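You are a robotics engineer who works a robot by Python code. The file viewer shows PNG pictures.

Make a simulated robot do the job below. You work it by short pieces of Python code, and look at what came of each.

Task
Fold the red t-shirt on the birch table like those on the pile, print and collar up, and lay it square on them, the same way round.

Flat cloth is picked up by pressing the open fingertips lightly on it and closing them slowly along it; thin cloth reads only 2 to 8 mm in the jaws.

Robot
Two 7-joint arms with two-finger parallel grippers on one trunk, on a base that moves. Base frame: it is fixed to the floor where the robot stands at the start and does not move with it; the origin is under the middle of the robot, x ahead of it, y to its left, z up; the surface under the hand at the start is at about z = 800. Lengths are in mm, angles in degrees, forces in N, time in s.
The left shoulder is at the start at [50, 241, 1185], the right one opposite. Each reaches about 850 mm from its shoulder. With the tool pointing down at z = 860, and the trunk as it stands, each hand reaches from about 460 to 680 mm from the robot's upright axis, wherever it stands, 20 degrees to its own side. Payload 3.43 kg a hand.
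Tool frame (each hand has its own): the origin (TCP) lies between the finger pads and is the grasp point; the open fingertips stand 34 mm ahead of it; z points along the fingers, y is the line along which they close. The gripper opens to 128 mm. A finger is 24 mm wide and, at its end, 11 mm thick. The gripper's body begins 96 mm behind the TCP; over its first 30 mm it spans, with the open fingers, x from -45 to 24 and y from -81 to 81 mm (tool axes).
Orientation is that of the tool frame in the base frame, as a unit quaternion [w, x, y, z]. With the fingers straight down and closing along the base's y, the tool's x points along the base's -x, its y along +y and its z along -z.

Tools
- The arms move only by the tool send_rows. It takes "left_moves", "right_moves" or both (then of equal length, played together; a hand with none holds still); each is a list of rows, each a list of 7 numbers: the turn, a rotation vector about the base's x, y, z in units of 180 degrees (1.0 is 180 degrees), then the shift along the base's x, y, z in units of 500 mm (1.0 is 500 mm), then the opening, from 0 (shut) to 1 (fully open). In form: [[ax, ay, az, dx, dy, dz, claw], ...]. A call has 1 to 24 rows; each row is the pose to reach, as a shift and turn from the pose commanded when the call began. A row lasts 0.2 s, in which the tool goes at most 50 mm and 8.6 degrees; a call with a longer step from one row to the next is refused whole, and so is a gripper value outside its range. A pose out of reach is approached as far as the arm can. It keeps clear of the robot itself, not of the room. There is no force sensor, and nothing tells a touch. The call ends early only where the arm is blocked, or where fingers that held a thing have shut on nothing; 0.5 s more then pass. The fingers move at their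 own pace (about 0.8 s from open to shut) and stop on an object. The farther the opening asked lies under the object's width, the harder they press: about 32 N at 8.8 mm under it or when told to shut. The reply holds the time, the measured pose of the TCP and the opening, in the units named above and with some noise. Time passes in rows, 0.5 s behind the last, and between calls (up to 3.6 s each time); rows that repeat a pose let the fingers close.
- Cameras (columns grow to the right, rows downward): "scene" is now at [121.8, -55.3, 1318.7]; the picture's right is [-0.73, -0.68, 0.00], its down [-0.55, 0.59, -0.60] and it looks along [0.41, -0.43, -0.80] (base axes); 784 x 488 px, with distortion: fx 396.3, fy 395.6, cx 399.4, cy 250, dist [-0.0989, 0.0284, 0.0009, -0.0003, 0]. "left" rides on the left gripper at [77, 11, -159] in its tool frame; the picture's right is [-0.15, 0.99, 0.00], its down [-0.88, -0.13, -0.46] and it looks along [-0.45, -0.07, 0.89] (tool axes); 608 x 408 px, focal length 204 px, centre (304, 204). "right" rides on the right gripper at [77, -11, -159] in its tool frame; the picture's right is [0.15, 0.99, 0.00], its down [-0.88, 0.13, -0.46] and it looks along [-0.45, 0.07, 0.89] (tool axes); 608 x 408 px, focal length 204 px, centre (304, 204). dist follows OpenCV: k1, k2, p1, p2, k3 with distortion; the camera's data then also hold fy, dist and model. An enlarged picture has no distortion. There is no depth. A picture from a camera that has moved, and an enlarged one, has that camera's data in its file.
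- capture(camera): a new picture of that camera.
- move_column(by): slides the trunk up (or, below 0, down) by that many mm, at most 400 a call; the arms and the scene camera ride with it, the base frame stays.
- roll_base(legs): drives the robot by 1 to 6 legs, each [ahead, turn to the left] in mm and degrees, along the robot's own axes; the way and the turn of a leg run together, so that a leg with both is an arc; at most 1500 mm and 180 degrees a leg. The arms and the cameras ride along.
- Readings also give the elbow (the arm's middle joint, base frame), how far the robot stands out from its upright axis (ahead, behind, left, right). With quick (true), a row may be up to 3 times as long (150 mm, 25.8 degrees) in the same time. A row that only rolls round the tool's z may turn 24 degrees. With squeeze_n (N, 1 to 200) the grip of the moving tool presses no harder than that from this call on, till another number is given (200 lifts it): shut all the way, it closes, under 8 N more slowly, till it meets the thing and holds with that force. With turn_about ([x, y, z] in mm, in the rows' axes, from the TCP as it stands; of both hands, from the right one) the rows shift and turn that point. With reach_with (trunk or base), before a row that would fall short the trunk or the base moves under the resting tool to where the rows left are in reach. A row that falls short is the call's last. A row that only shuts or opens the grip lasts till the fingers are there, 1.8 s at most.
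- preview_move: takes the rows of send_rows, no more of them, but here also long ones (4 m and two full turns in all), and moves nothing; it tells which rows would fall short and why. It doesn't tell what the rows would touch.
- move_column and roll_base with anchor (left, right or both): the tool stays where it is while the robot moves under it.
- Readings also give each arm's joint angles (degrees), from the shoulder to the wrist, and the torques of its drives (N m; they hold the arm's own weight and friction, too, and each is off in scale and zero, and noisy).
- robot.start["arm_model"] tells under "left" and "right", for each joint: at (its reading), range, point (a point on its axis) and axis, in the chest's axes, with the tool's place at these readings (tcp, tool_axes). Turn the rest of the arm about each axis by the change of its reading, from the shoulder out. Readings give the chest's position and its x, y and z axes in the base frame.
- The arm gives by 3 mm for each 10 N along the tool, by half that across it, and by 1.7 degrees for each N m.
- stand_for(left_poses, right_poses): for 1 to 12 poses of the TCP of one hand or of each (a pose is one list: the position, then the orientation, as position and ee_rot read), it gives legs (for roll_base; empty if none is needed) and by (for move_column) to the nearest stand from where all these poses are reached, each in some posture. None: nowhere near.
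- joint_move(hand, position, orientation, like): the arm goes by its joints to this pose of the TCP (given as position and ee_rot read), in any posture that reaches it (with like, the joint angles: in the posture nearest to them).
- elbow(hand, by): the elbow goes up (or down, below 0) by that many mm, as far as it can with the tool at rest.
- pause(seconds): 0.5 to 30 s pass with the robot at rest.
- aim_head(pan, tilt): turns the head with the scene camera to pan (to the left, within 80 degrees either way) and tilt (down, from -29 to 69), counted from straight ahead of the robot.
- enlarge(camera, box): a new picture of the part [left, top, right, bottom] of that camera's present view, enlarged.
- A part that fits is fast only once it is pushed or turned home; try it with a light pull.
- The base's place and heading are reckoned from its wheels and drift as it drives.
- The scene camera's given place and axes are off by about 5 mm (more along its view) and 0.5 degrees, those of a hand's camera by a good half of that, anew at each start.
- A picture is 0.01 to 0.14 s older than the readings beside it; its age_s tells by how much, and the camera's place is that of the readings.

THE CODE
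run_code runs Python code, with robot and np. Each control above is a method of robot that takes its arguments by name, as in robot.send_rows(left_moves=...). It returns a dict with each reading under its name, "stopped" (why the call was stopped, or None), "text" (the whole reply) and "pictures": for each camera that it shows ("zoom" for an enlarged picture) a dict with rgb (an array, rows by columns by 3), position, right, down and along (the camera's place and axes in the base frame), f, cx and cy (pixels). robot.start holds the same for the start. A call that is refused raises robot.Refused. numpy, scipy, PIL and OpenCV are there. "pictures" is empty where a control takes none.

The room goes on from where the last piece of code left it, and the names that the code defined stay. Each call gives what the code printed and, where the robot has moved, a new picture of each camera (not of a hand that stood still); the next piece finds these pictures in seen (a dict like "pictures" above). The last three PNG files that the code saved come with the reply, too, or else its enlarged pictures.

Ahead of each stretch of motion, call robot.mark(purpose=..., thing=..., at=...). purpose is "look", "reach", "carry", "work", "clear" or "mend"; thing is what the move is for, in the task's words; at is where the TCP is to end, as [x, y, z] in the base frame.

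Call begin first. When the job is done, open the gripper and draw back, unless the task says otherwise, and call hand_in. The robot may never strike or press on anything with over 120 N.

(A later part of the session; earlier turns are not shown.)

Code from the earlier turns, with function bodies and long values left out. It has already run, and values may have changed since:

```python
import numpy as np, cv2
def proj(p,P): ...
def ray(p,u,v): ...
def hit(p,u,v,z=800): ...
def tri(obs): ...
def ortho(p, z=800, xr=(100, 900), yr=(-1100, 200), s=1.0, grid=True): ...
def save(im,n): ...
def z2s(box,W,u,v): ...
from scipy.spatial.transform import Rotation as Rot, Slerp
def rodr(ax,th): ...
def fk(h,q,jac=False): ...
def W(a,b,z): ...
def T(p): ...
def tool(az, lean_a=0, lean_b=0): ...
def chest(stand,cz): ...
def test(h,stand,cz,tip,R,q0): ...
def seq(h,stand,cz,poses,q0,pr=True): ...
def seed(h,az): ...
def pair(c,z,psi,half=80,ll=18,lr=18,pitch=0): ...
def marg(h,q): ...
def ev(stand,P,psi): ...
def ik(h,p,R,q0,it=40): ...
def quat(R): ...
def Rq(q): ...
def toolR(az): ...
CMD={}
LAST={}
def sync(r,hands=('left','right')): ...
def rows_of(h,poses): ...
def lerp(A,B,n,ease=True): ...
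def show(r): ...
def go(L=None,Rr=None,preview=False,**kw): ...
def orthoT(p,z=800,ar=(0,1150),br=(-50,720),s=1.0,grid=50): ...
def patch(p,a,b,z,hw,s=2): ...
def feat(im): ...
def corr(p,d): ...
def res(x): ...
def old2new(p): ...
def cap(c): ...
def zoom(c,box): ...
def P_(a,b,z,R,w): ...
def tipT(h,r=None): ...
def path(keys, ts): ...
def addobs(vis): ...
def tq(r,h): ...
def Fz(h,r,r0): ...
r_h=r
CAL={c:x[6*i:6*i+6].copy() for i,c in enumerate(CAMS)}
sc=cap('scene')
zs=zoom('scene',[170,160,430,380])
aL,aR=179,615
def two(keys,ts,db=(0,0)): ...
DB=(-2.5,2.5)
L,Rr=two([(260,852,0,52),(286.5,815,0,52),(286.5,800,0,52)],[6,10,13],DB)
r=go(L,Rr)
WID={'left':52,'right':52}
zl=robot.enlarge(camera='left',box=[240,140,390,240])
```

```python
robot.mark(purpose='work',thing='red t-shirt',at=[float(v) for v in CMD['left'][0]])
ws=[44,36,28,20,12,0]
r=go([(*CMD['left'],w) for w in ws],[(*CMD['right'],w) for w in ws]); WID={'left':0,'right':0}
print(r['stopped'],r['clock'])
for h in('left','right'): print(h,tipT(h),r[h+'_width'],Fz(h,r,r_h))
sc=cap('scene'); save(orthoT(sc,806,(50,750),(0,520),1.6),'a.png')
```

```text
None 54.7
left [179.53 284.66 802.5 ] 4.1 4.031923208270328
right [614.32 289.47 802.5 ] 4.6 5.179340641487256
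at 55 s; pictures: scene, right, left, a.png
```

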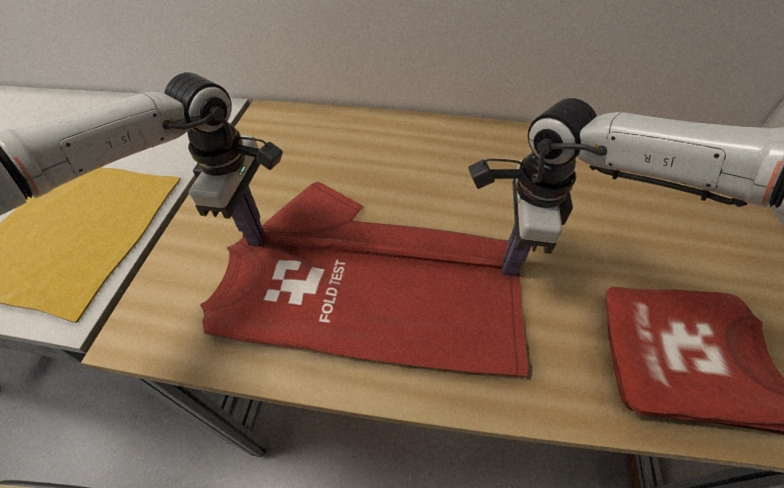

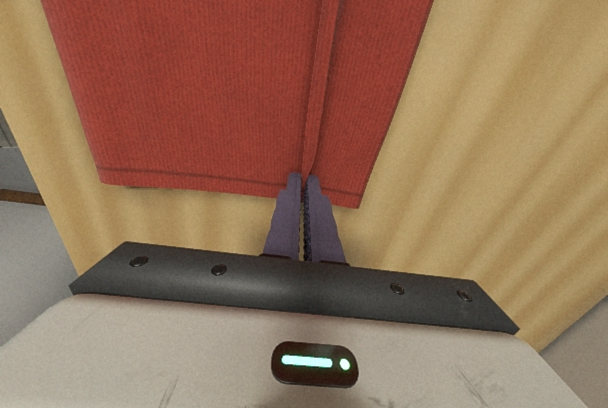

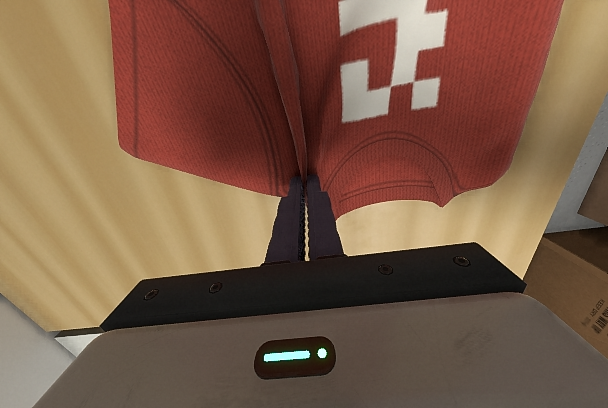

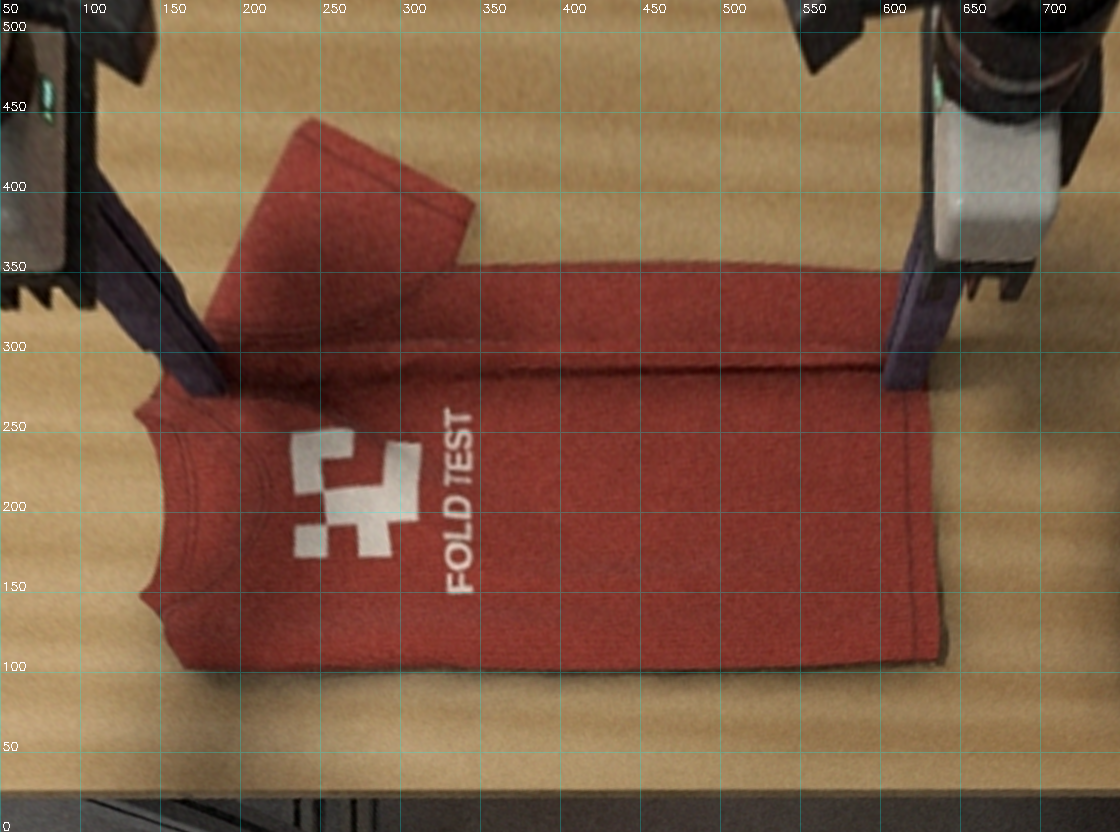

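```python
L,Rr=two([(268,842,0,0,0.5),(200,925,0,0,1.5),(108,984,0,0,1.5)],[4,10,17],DB)
robot.mark(purpose='work',thing='red t-shirt',at=[float(v) for v in L[-1][0]])
r=go(L,Rr)
print(r['stopped'],r['clock'])
for h in('left','right'): print(h,tipT(h),r[h+'_width'],r[h+'_joint angles'])
zl=robot.enlarge(camera='left',box=[150,0,460,210]); zr=robot.enlarge(camera='right',box=[150,0,460,210])
```

```text
None 58.6
left [177.38 105.76 983.8 ] 4.1 [91.6, 68.6, -78.0, 120.7, -82.5, 101.1, -40.1]
right [616.55 110.15 984.1 ] 4.3 [110.4, 40.9, -98.5, 122.1, -74.3, 86.4, -7.6]
at 59 s; pictures: scene, right, left, 075_zoom.png, 076_zoom.png
```

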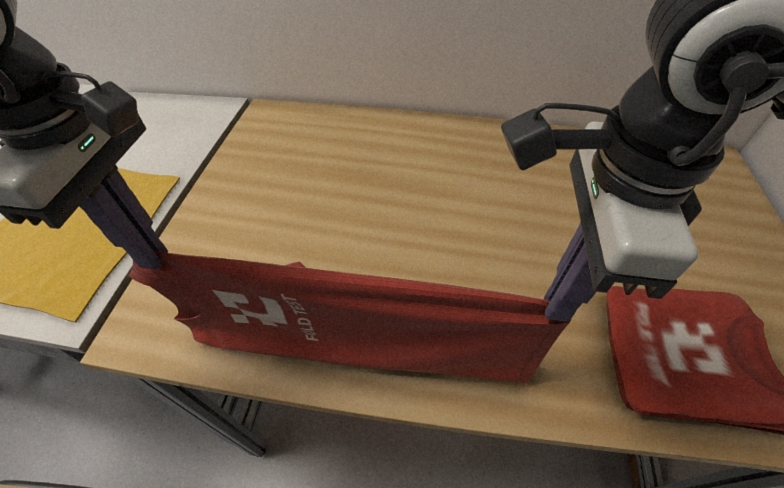

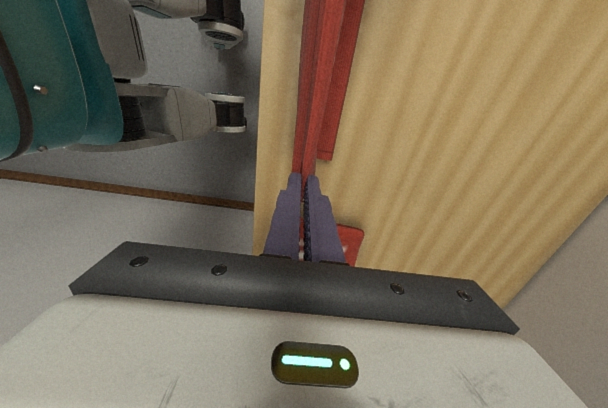

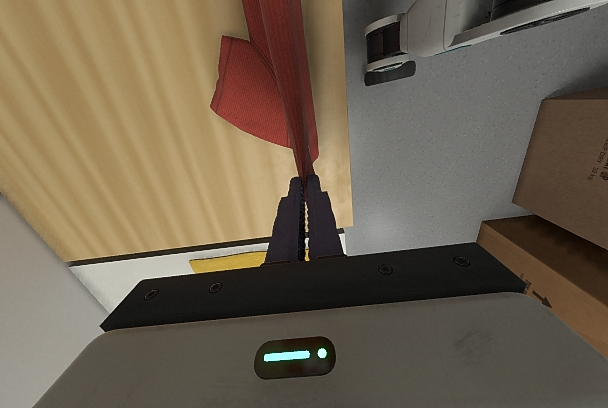

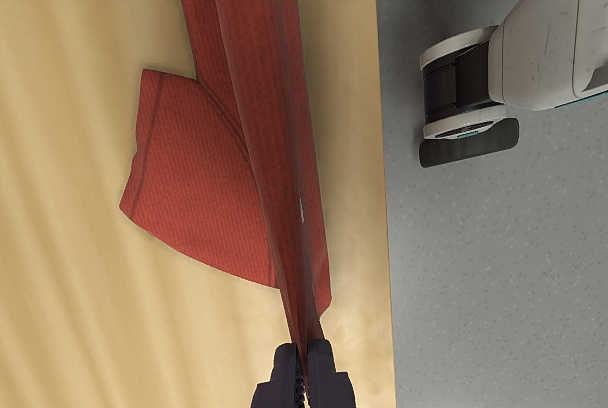

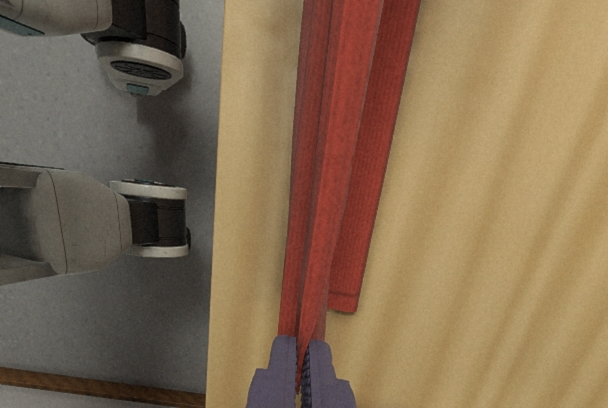

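```python
save(np.hstack([orthoT(corr(zl['pictures']['zoom'],CAL['left']),805,(100,420),(20,320),2),orthoT(corr(zr['pictures']['zoom'],CAL['right']),805,(380,700),(20,320),2)]),'a.png')
z=robot.enlarge(camera='scene',box=[120,220,400,394]); save(z['pictures']['zoom']['rgb'],'b.png')
z=robot.enlarge(camera='left',box=[230,20,350,100]); save(z['pictures']['zoom']['rgb'],'c.png')
```

```text
at 59 s; pictures: a.png, b.png, c.png
```

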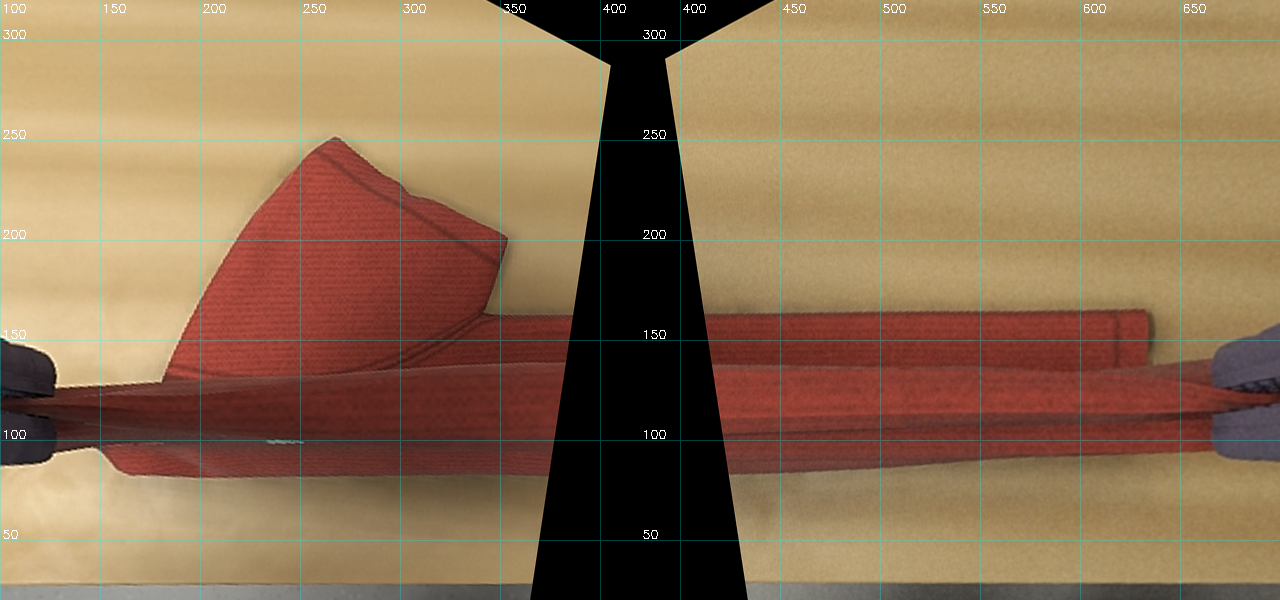

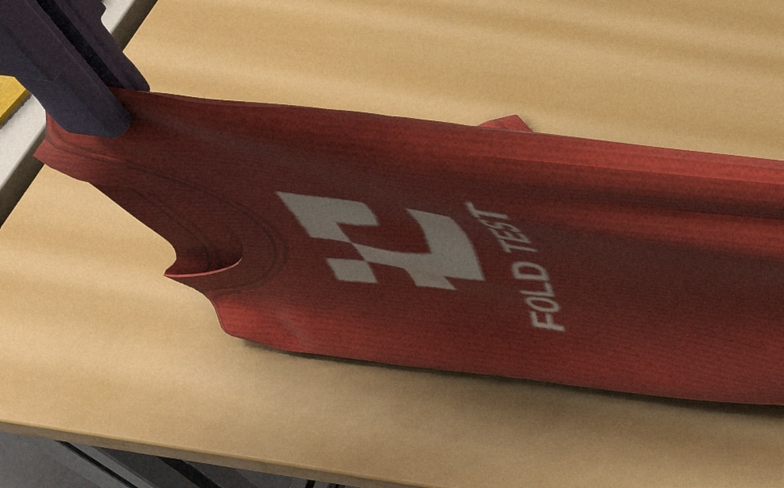

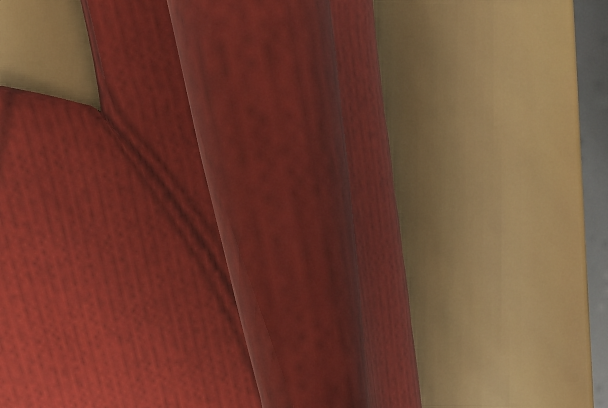

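```python
L,Rr=two([(114,972,1,0,1.5),(138,950,4,0,1.5),(200,870,12,0,1.5),(236,829,16,0,1.5),(254,816,18,0,1.5)],[2,5,12,17,20],(-2,2))
pv=go(L,Rr,preview=True)
if 'every row' in pv['text']:
    robot.mark(purpose='work',thing='red t-shirt',at=[float(v) for v in L[-1][0]])
    r=go(L,Rr)
    print(r['stopped'],r['clock'])
    for h in('left','right'): print(h,tipT(h),r[h+'_width'],r[h+'_joint angles'])
    sc=zoom('scene',[150,180,600,460]); save(orthoT(sc,810,(50,750),(0,400),1.8),'a.png')
```

```text
every row is in reach
None 63.5
left [177.58 251.52 816.21] 4.1 [78.3, 30.4, -89.2, 52.2, -89.1, 96.5, -71.3]
right [616.22 255.19 815.95] 4.3 [85.3, 18.2, -104.7, 58.0, -73.0, 87.3, -49.3]
at 64 s; pictures: scene, right, left, a.png
```

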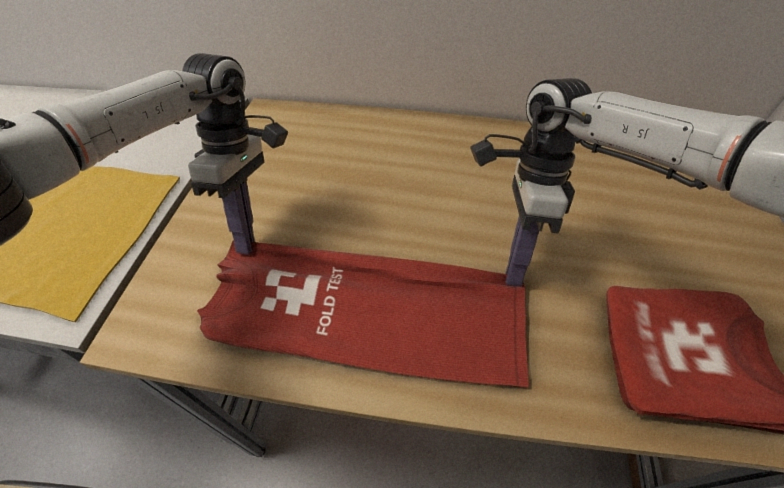

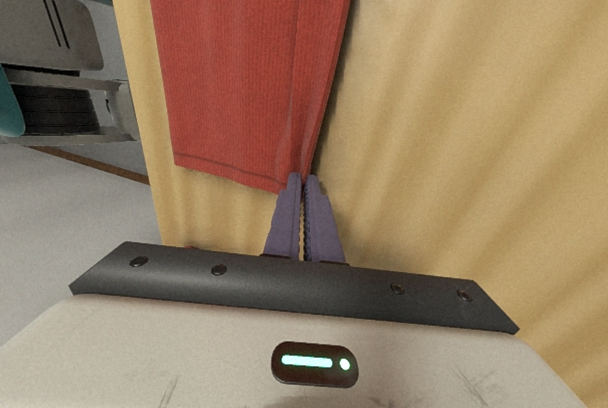

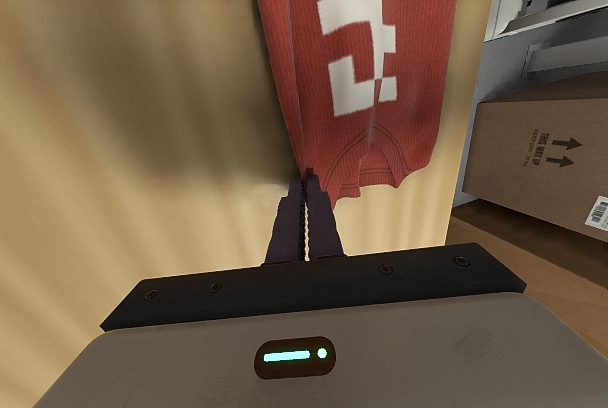

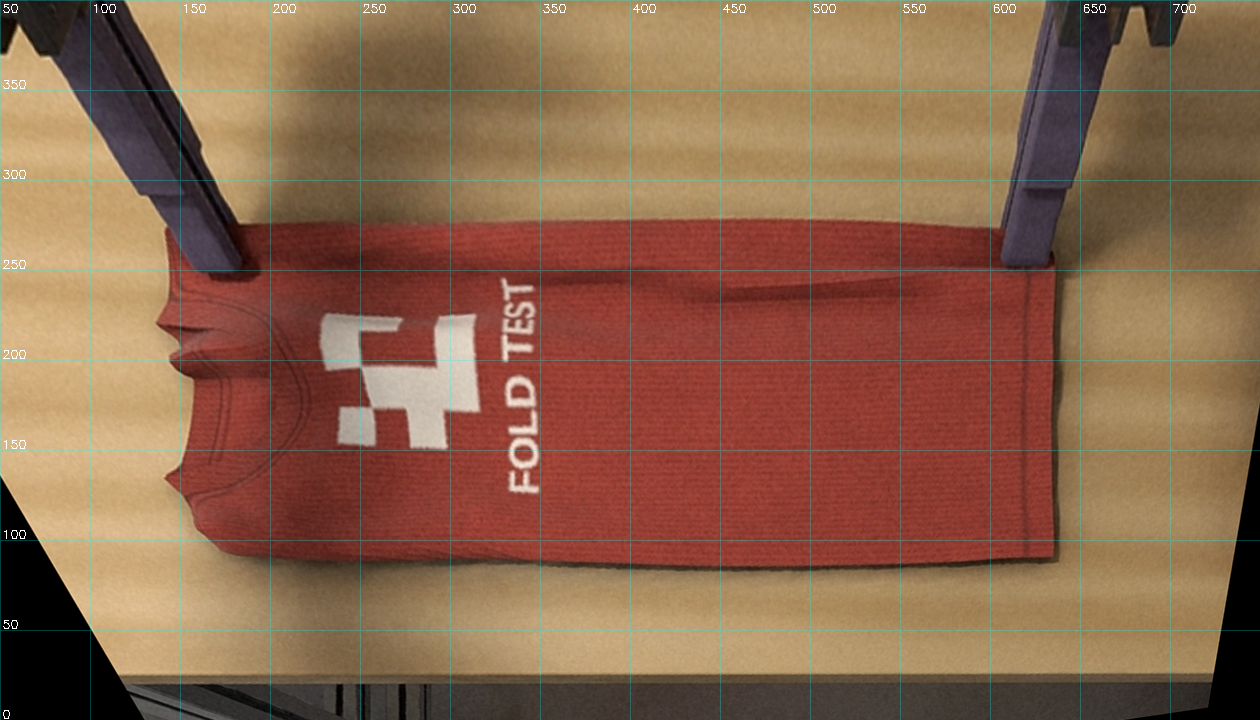

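```python
L,Rr=two([(270,816,17,0,1.5)],[6],(3,-3))
r=go(L,Rr)
print(r['stopped'],r['clock'])
for h in('left','right'): print(h,tipT(h),r[h+'_width'],r[h+'_joint angles'])
sc=zoom('scene',[150,180,600,460]); save(orthoT(sc,810,(50,750),(0,400),1.8),'a.png')
z=robot.enlarge(camera='left',box=[240,0,510,240]); save(z['pictures']['zoom']['rgb'],'c.png')
```

```text
None 65.1
left [177.5  273.18 815.62] 4.1 [78.8, 25.1, -89.3, 41.7, -89.6, 96.5, -76.3]
right [616.37 266.89 816.04] 4.3 [85.0, 16.8, -104.5, 54.4, -73.2, 87.6, -51.3]
at 65 s; pictures: scene, right, left, a.png, c.png
```

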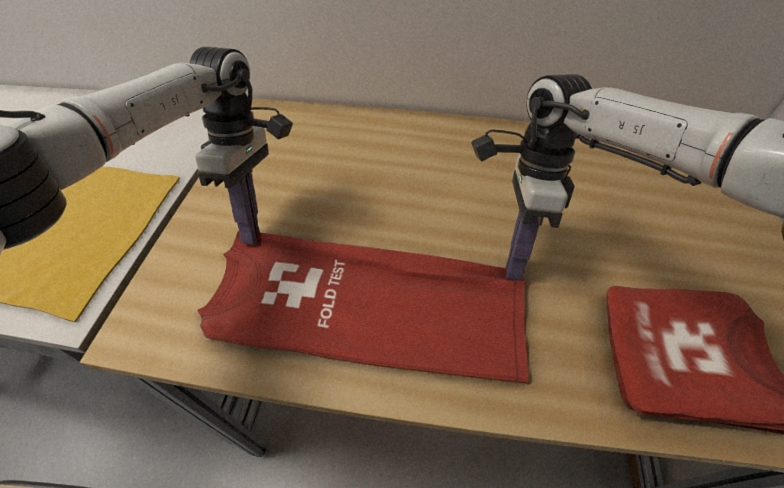

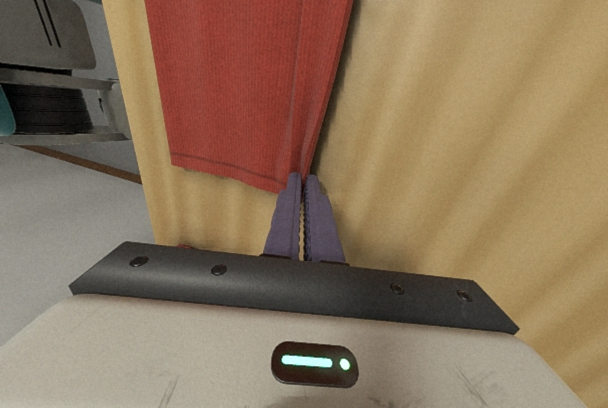

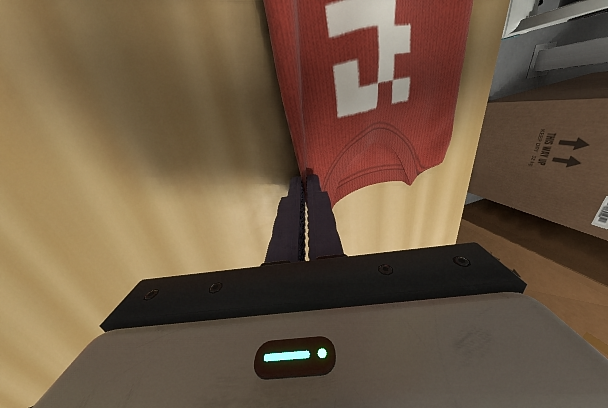

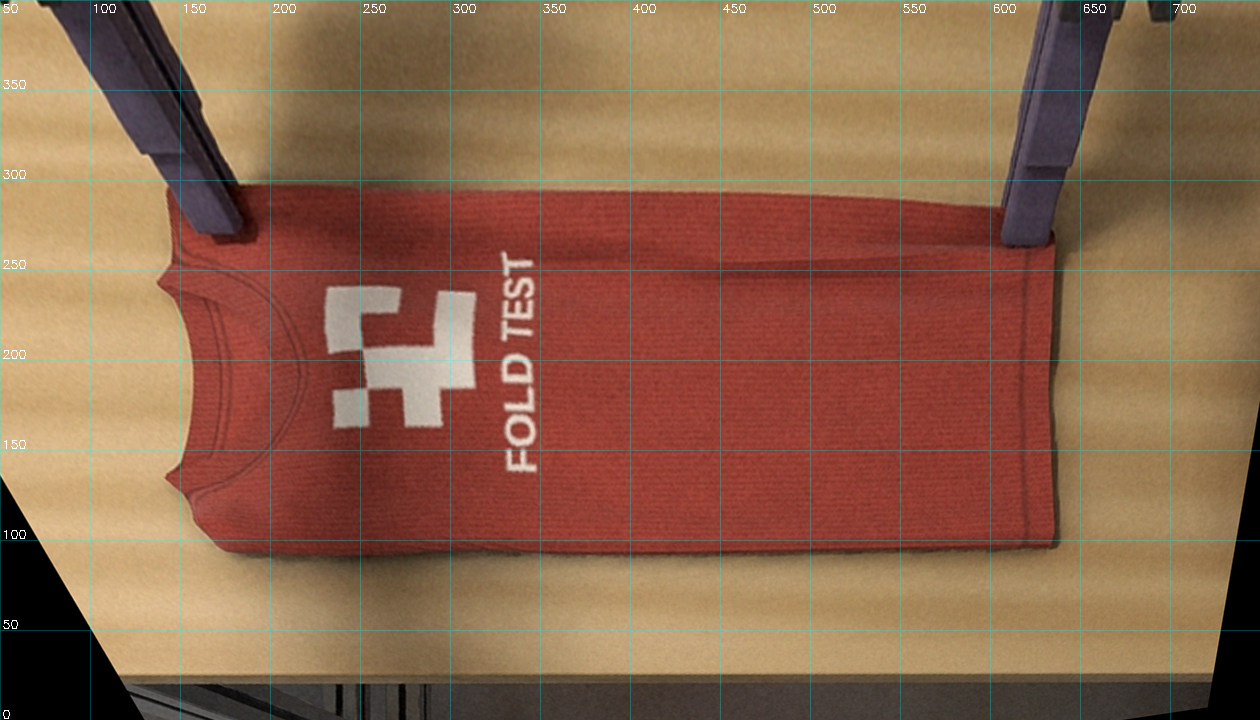

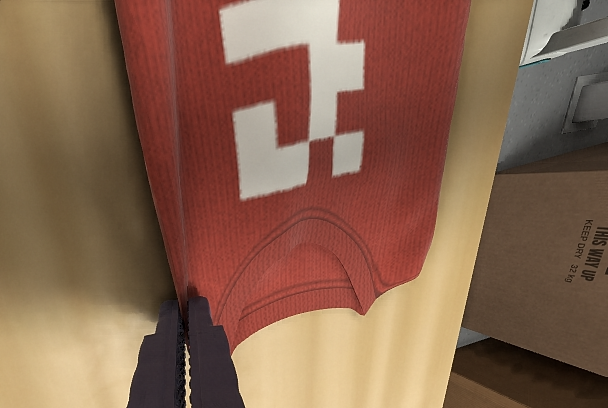

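```python
WID={'left':26,'right':26}
L,Rr=two([(272,816,17,26,1),(300,824,9,30,0),(300,870,4,40,0)],[3,8,11],(3,-3))
pv=go(L,Rr,preview=True)
if 'every row' in pv['text']:
    robot.mark(purpose='clear',thing='red t-shirt',at=[float(v) for v in L[-1][0]])
    r=go(L,Rr); WID={'left':40,'right':40}
    print(r['stopped'],r['clock'])
    for h in('left','right'): print(h,tipT(h),r[h+'_width'],r[h+'_joint angles'])
    sc=zoom('scene',[150,180,600,460]); save(orthoT(sc,810,(50,750),(0,400),1.8),'a.png')
    save(np.hstack([orthoT(cap('left'),810,(100,420),(50,350),2),orthoT(cap('right'),810,(380,700),(50,350),2)]),'b.png')
    save(sc['rgb'],'c.png')
```

```text
every row is in reach
None 73.0
left [178.7  303.04 869.88] 41.0 [83.9, 35.1, -87.2, 61.7, -92.6, 90.7, -66.7]
right [615.15 296.71 870.28] 40.6 [94.4, 23.3, -106.2, 70.8, -78.2, 80.3, -41.6]
at 73 s; pictures: scene, right, left, a.png, b.png, c.png
```

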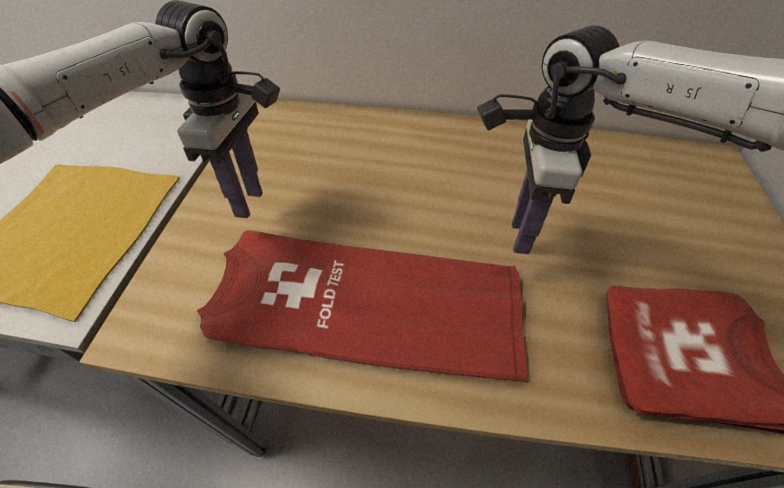

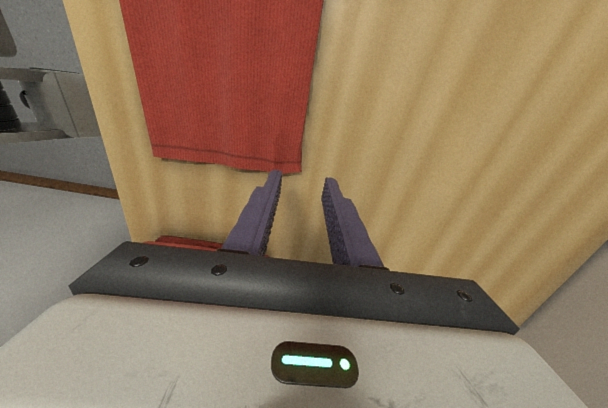

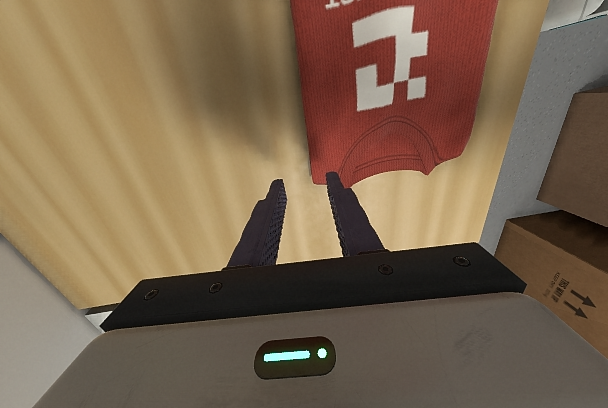

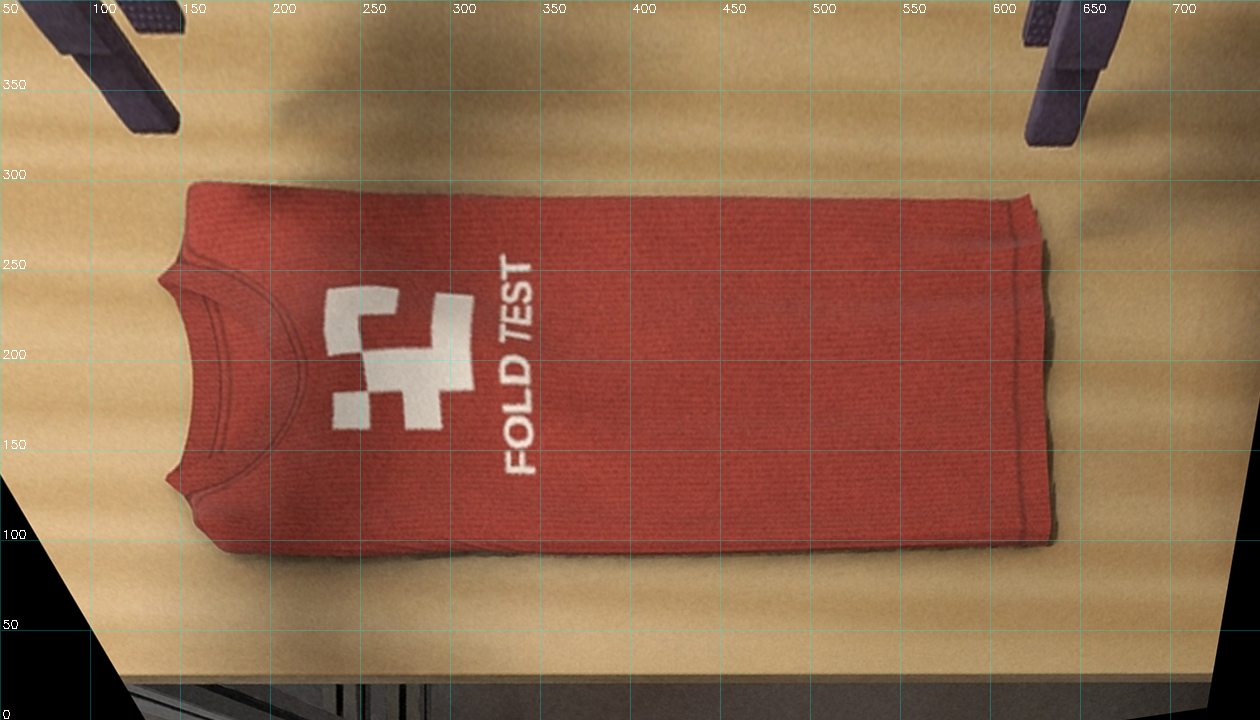

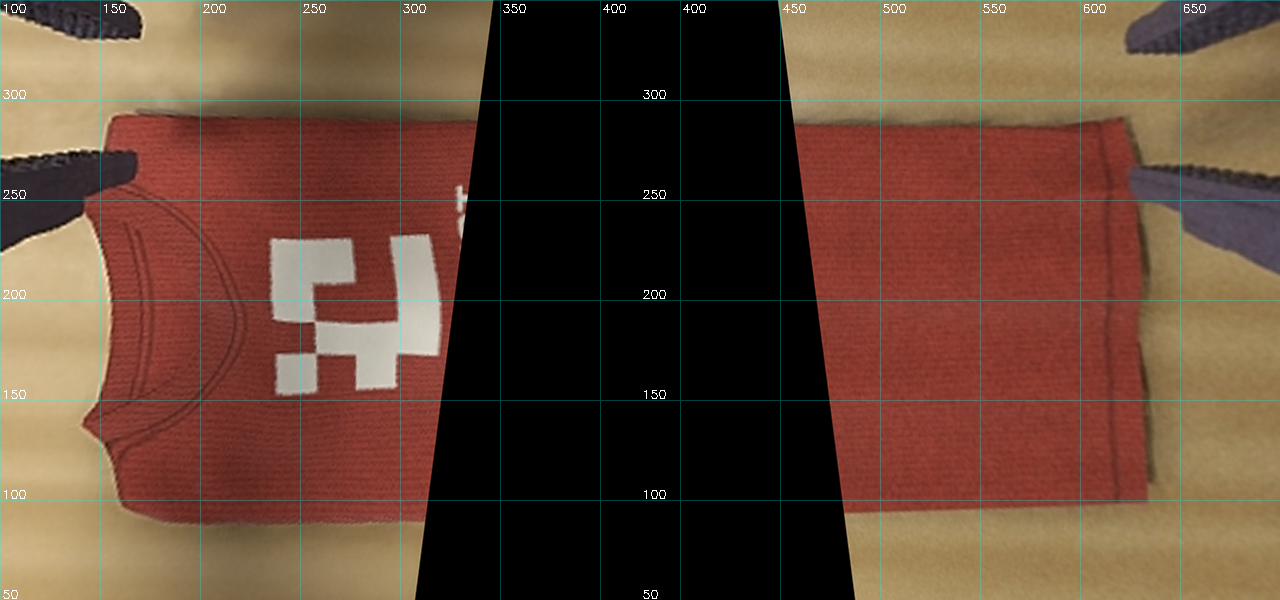

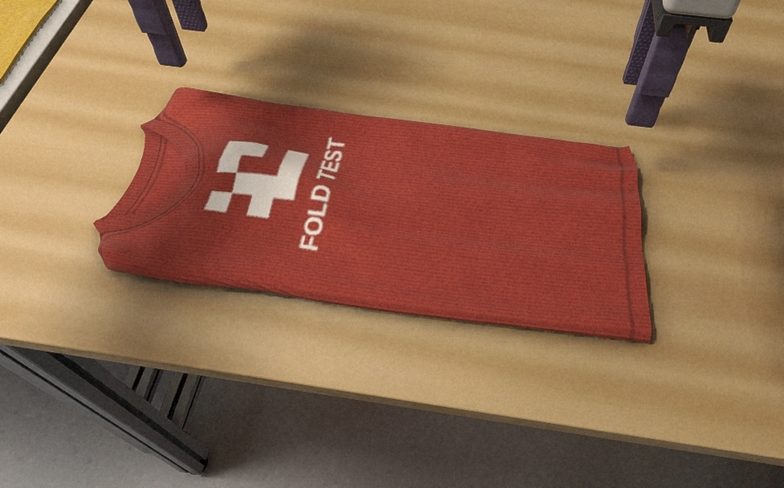

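```python
POS=T([*LAST['robot x, y, heading'][:2],0])[:2]; print(POS)
def ev(stand,P,psi,cz=1185,pr=False):
    res=[]
    for h in ('left','right'):
        az=psi-stand[2]+(180 if h=='left' else 0)
        o=seq(h,stand,cz,[p[h] for p in P],seed(h,az),pr=pr)
        res+= [max(x[1] for x in o),min(marg(h,x[0]) for x in o)]
    return np.array(res).round()
for cz in (1185,1229):
  print(cz)
  for hd in (15,20,25,30,35):
    P=[pair((391,191),807,180,75,16,16),pair((391,191),950,180,75,16,16),pair((391,191),1060,180,75,16,16)]
    print(hd,ev((*POS,hd),P,180,cz))
  for fw in (0,60,110):
   for hd in (-50,-55,-60,-65):
    pos=POS+fw*np.array([-np.sin(np.radians(hd)),np.cos(np.radians(hd))])
    P=[pair((1010,175),1085,0,75,16,16,pitch=-20),pair((900,172),950,0,75,16,16,pitch=-20),pair((775,168),850,0,75,16,16,pitch=-20),pair((745,168),860,0,75,16,16,pitch=-12)]
    print(fw,hd,ev((*pos,hd),P,0,cz),end=' | ')
   print()
```

```text
[ 497.73 -253.3 ]
1185
15 [0. 9. 0. 7.]
20 [ 0. 13.  0. 11.]
25 [ 0. 18.  0. 14.]
30 [ 0. 22.  0. 15.]
35 [ 0. 20.  0. 15.]
0 -50 [35. -9.  0. 19.] | 0 -55 [22. -9.  0. 14.] | 0 -60 [113. -13.   0.   9.] | 0 -65 [0. 8. 0. 5.] | 
60 -50 [ 0.  4.  0. 16.] | 60 -55 [ 0. 23.  0. 11.] | 60 -60 [ 0. 19.  0.  6.] | 60 -65 [ 0. 16.  0.  2.] | 
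110 -50 [ 0. 16.  0. 12.] | 110 -55 [ 0. 12.  0.  7.] | 110 -60 [0. 9. 0. 3.] | 110 -65 [0. 7. 4. 2.] | 
1229
15 [0. 9. 0. 6.]
20 [ 0. 13.  0. 16.]
25 [ 0. 17.  0. 18.]
30 [ 0. 22.  0. 19.]
35 [ 0. 21.  0. 19.]
0 -50 [ 82. -13.   0.  19.] | 0 -55 [16. -9.  0. 14.] | 0 -60 [ 3. -9.  0.  9.] | 0 -65 [ 0. 16.  0.  5.] | 
60 -50 [ 0. 14.  0. 16.] | 60 -55 [ 0. 26.  0. 11.] | 60 -60 [ 0. 22.  0.  7.] | 60 -65 [ 0. 19.  0.  3.] | 
110 -50 [ 0. 18.  0. 12.] | 110 -55 [ 0. 15.  0.  8.] | 110 -60 [ 0. 12.  0.  4.] | 110 -65 [0. 9. 0. 2.] |
at 73 s; pictures: none, as the robot has not moved
```

```python
sc=cap('scene')
print('leg foot',T(hit(sc,265,455,0)),T(hit(sc,265,455,30)))
save(orthoT(sc,0,(-100,1250),(-350,500),0.8,grid=100),'a.png')
z=robot.enlarge(camera='scene',box=[500,380,784,488]); save(z['pictures']['zoom']['rgb'],'b.png')
```

```text
leg foot [48.04 55.99  0.  ] [57.9  52.34 30.  ]
at 73 s; pictures: a.png, b.png
```

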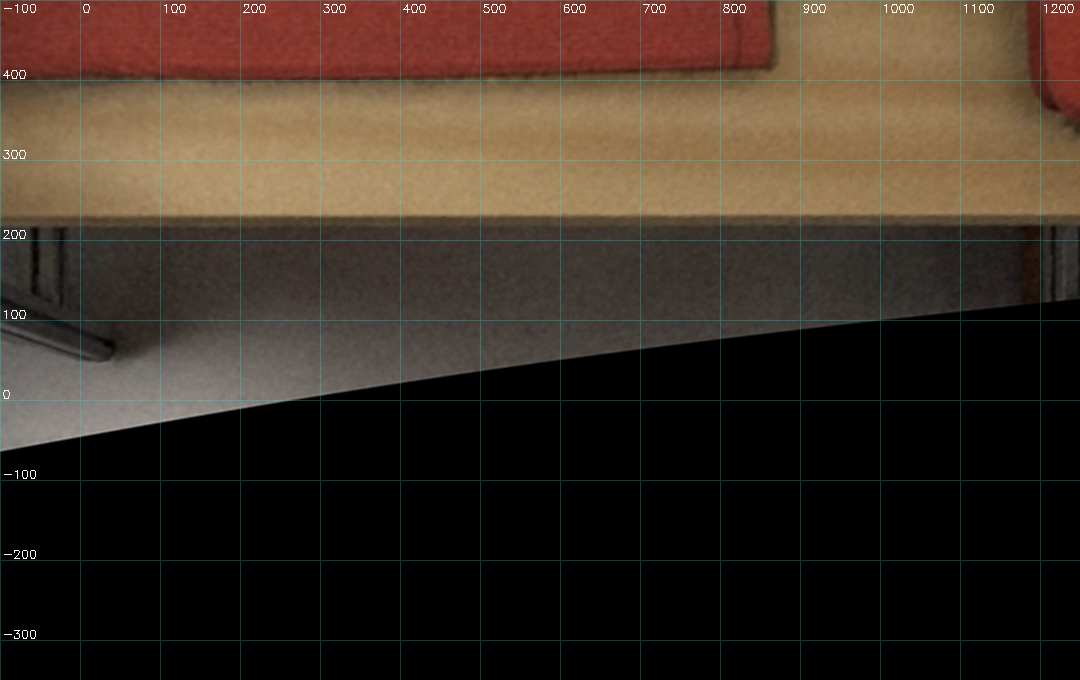

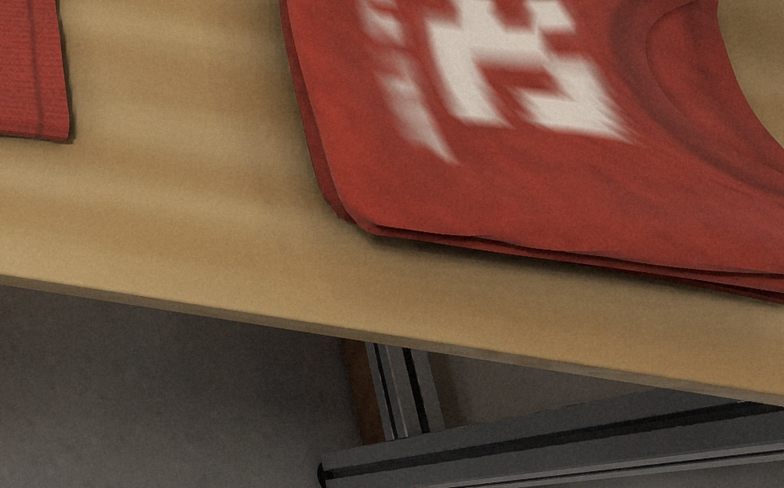

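```python
robot.mark(purpose='reach',thing='red t-shirt',at=[float(v) for v in W(391,300,904)])
r=robot.roll_base(legs=[[0,23.0]]); sync(r); show(r)
print(tipT('left'),tipT('right'),T([*r['robot x, y, heading'][:2],0]),r['robot x, y, heading'][2]+7.7)
sc=zoom('scene',[250,130,784,462]); save(orthoT(sc,810,(50,750),(0,400),1.8),'a.png')
```

```text
stopped None
clock 74.7
left_position [484.5, 51.9, 903.5]
left_width 41.0
left_joint angles [83.9, 35.0, -87.2, 61.5, -92.6, 90.8, -66.2]
left_joint torques [14.74, 1.01, 3.84, 1.03, -0.07, -0.09, 0.03]
left_elbow [202.0, 86.0, 1156.0]
right_position [582.1, -373.5, 903.6]
right_width 40.6
right_joint angles [94.3, 23.3, -106.2, 70.7, -78.3, 80.3, -41.6]
right_joint torques [15.69, 0.4, 6.28, -0.55, 0.08, -0.11, 0.0]
right_elbow [446.0, -622.0, 1200.0]
robot x, y, heading [17.5, -393.5, 17.0]
chest position [18.4, -390.1, 1183.5]
stands out [650.0, 280.0, 460.0, 420.0]
[ -2.29 148.17 869.59] [406.26 302.   869.68] [ 500.87 -252.67    0.  ] 24.7
at 75 s; pictures: scene, right, left, a.png
```

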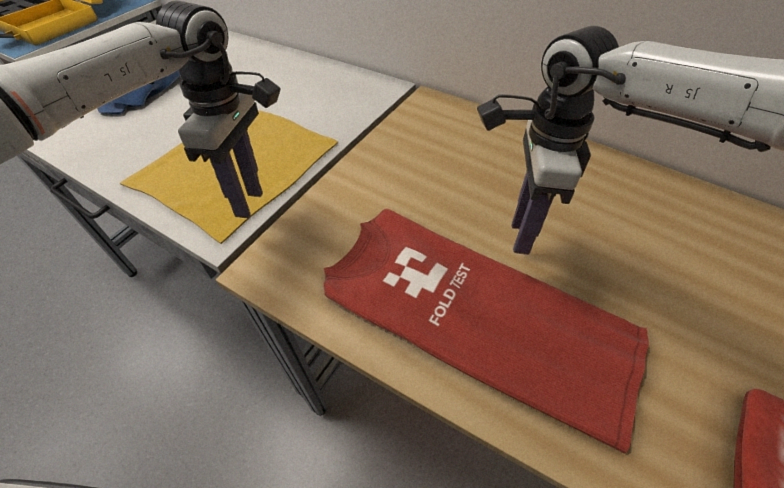

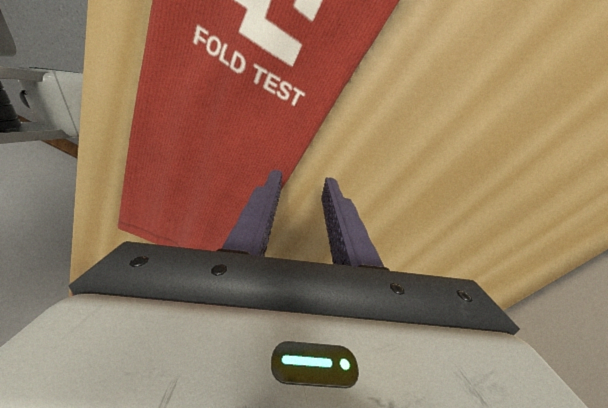

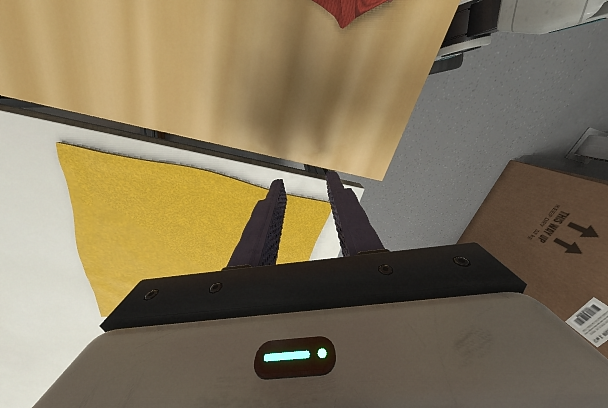

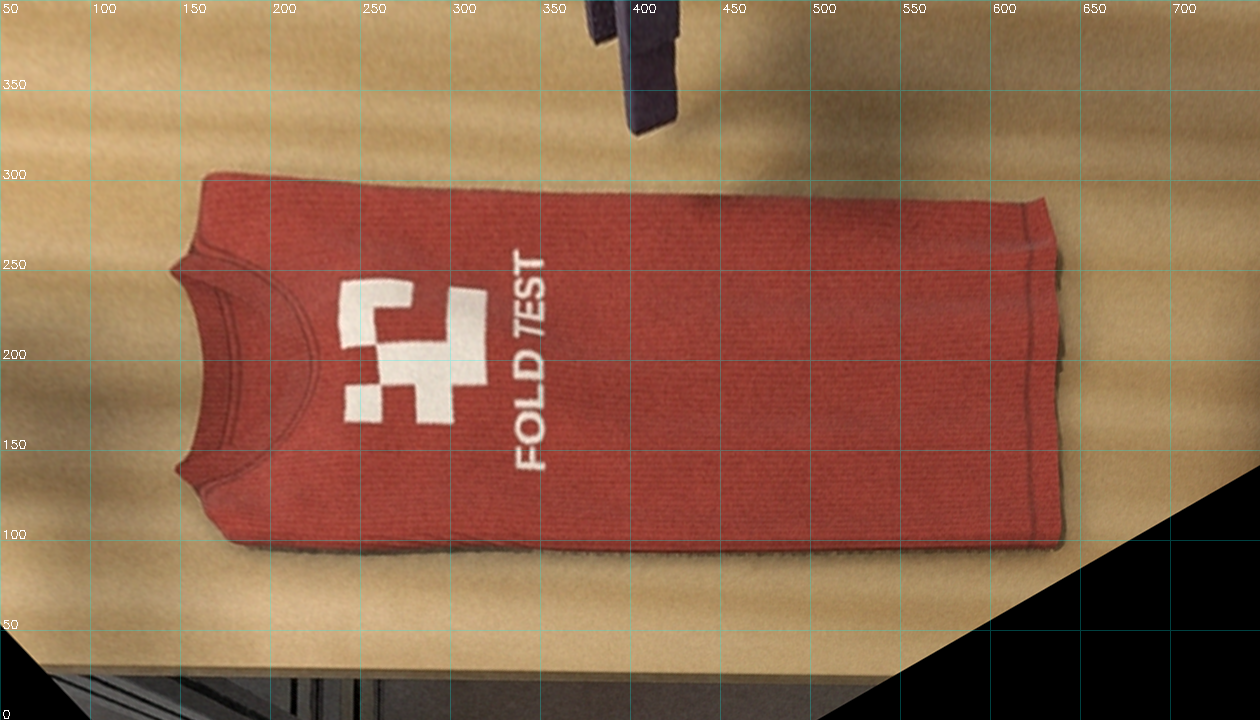

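```python
def PP(c,z,psi,w,half=75,ll=16,lr=16,pitch=0):
    d=pair(c,z,psi,half,ll,lr,pitch); return {h:P_(*d[h][0],d[h][1],w) for h in d}
def rel2T(f,l):
    x,y,hd=LAST['robot x, y, heading']; t=np.radians(hd)
    return T([x+f*np.cos(t)-l*np.sin(t),y+f*np.sin(t)+l*np.cos(t),0])[:2]
C3=(396,193); PS=179.3
hov=PP(C3,835,PS,64)
Lk=[(*CMD['left'],41),P_(200,105,885,tool(-30,0,-8),56),(hov['left'][0]+W(-25,-8,25)-W(0,0,0),hov['left'][1],64),hov['left']]
Rk=[(*CMD['right'],41),P_(400,290,875,tool(150,0,10),56),(hov['right'][0]+[0,0,18],hov['right'][1],64),hov['right']]
L=path(Lk,[0,8,15,18]); Rr=path(Rk,[0,8,15,18])
for P in (L,Rr):
    print(max(np.linalg.norm(a[0]-b[0]) for a,b in zip(P,P[1:])),max(np.degrees(Rot.from_matrix(a[1]@b[1].T).magnitude()) for a,b in zip(P,P[1:])))
print(rel2T(500,50))
ce=rel2T(500,50)
more=[PP(C3,807,PS,64),PP(C3,930,PS,0),PP(C3,1060,PS,0)]+[PP(np.array(C3)+(ce-C3)*s,1060+30*s,PS+(87-PS)*s,0) for s in (0.2,0.4,0.6,0.8,1)]
pv=go(L[2::3]+[m['left'] for m in more],Rr[2::3]+[m['right'] for m in more],preview=True)
def myik(L,Rr,step=1):
  for h,P in(('left',L),('right',Rr)):
    q=np.array(LAST[h+'_joint angles']); c=np.array(LAST['chest position']); Rc=np.array(LAST['chest axes']).T
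    for p,R,w in P[step-1::step]:
        q,e,pts=ik(h,Rc.T@(p-c),Rc.T@R,q); print(h,q.round(),round(e,1),'wrist',pts[5].round(),'elbowT',T(c+Rc@pts[3]).round())
myik(L[2::3]+[m['left'] for m in more],Rr[2::3]+[m['right'] for m in more])
```

```text
34.82577617531945 6.602774731654867
7.710144927536135 6.49332307564278
[246.51 180.69]
every row is in reach
left [ 91.  40. -99.  78. -86.  82. -46.] 0.0 wrist [547. 256. -39.] elbowT [ -14. -155. 1185.]
left [ 92.  42. -98. 102. -92.  78.  -5.] 0.0 wrist [460. 187. -32.] elbowT [ -19. -166. 1188.]
left [  93.   35. -100.  113.  -98.   76.   30.] 0.0 wrist [398. 116. -33.] elbowT [   1. -132. 1196.]
left [  94.   23. -102.  116. -105.   74.   63.] 0.0 wrist [347.  49. -46.] elbowT [  43.  -83. 1198.]
left [  92.   12. -104.  114. -110.   74.   81.] 0.0 wrist [315.  -3. -64.] elbowT [  88.  -46. 1189.]
left [  87.    7. -104.  109. -114.   74.   82.] 0.0 wrist [312. -29. -89.] elbowT [ 112.  -33. 1165.]
left [  83.    7. -105.  107. -118.   74.   82.] 0.0 wrist [ 312.  -29. -117.] elbowT [ 113.  -35. 1138.]
left [100.   8. -98. 112. -99.  77.  80.] 0.0 wrist [312. -29.   6.] elbowT [ 109.  -39. 1236.]
left [121.   9. -94. 106. -75.  78.  71.] 0.0 wrist [312. -29. 136.] elbowT [ 121.  -79. 1344.]
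left [118.  22. -93. 109. -74.  77.  44.] 0.0 wrist [349.  39. 142.] elbowT [  61. -109. 1321.]
left [115.  30. -92. 105. -70.  79.  13.] 0.0 wrist [398.  96. 148.] elbowT [  27. -135. 1301.]
left [114.  33. -94.  94. -64.  82. -19.] 0.0 wrist [453. 139. 154.] elbowT [  16. -144. 1292.]
left [114.  30. -98.  80. -58.  88. -49.] 0.0 wrist [511. 168. 160.] elbowT [  25. -133. 1295.]
left [ 114.   23. -103.   61.  -53.   95.  -79.] 0.0 wrist [567. 181. 166.] elbowT [  52. -104. 1299.]
right [  91.   24. -101.   70.  -81.   83.  -51.] 0.0 wrist [ 564. -151.  -43.] elbowT [ 672.  203. 1187.]
right [  91.   23. -101.   67.  -77.   84.  -72.] 0.0 wrist [ 572. -155.  -42.] elbowT [ 669.  203. 1186.]
right [  91.   22. -101.   65.  -75.   85.  -89.] 0.0 wrist [ 578. -157.  -44.] elbowT [ 664.  202. 1184.]
right [  89.   22. -100.   63.  -73.   86. -107.] 0.0 wrist [ 581. -157.  -56.] elbowT [ 661.  202. 1175.]
right [  87.   21.  -99.   62.  -73.   86. -116.] 0.0 wrist [ 582. -157.  -71.] elbowT [ 658.  201. 1165.]
right [  85.   21.  -98.   61.  -75.   86. -116.] 0.0 wrist [ 582. -157.  -89.] elbowT [ 656.  200. 1153.]
right [  81.   20.  -97.   59.  -77.   84. -118.] 0.0 wrist [ 582. -157. -117.] elbowT [ 652.  197. 1135.]
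right [  97.   22. -102.   64.  -65.   91. -114.] 0.0 wrist [ 582. -156.    6.] elbowT [ 662.  201. 1215.]
right [ 112.   18. -107.   57.  -53.  101. -116.] 0.0 wrist [ 582. -156.  136.] elbowT [ 650.  181. 1291.]
right [ 113.   23. -104.   64.  -53.   97.  -95.] 0.0 wrist [ 565. -168.  142.] elbowT [ 675.  183. 1293.]
right [ 113.   27. -101.   73.  -55.   91.  -72.] 0.0 wrist [ 537. -168.  148.] elbowT [ 699.  184. 1293.]
right [114.  30. -97.  82. -59.  86. -47.] 0.0 wrist [ 502. -155.  154.] elbowT [ 715.  184. 1293.]
right [114.  30. -95.  90. -63.  82. -20.] 0.0 wrist [ 464. -127.  160.] elbowT [ 715.  182. 1297.]
right [116.  26. -93.  95. -68.  80.   7.] 0.0 wrist [429. -84. 166.] elbowT [ 694.  177. 1310.]
at 75 s; pictures: scene
```

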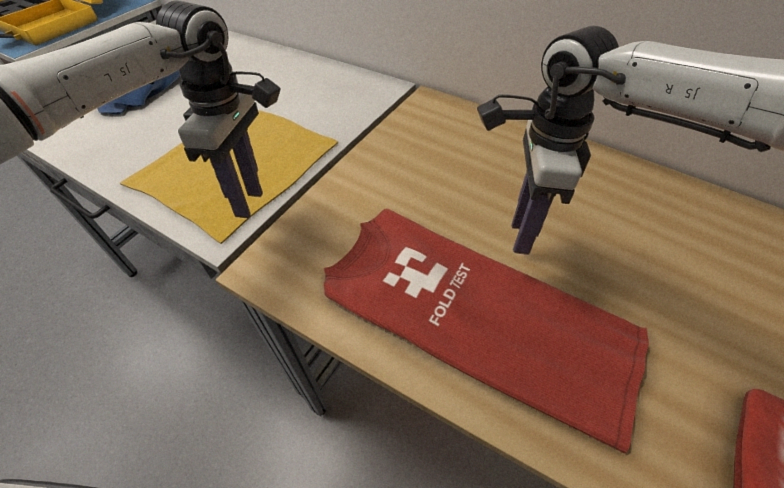

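```python
robot.mark(purpose='reach',thing='red t-shirt',at=[float(v) for v in L[-1][0]])
r=go(L,Rr); show(r); WID={'left':64,'right':64}; r_h=r
print(tipT('left'),tipT('right'))
save(np.hstack([orthoT(cap('left'),810,(130,660),(50,350),1.4),orthoT(cap('right'),810,(130,660),(50,350),1.4)]),'b.png')
```

```text
stopped None
clock 78.5
left_position [389.2, -336.7, 867.5]
left_width 64.1
left_joint angles [72.6, 9.0, -91.3, 109.1, -123.0, 87.6, 75.0]
left_joint torques [10.69, -0.3, 4.91, 3.02, -0.55, -0.44, 0.05]
left_elbow [270.0, -31.0, 1091.0]
right_position [556.2, -361.0, 868.0]
right_width 63.6
right_joint angles [84.8, 20.7, -98.4, 60.9, -74.7, 85.6, -116.2]
right_joint torques [15.47, -0.24, 5.67, -0.23, 0.16, 0.05, 0.01]
right_elbow [445.0, -607.0, 1154.0]
robot x, y, heading [17.5, -393.5, 17.1]
chest position [18.3, -389.7, 1183.6]
stands out [640.0, 280.0, 320.0, 400.0]
[394.93 117.45 834.82] [396.46 267.44 835.32]
at 79 s; pictures: scene, right, left, b.png
```

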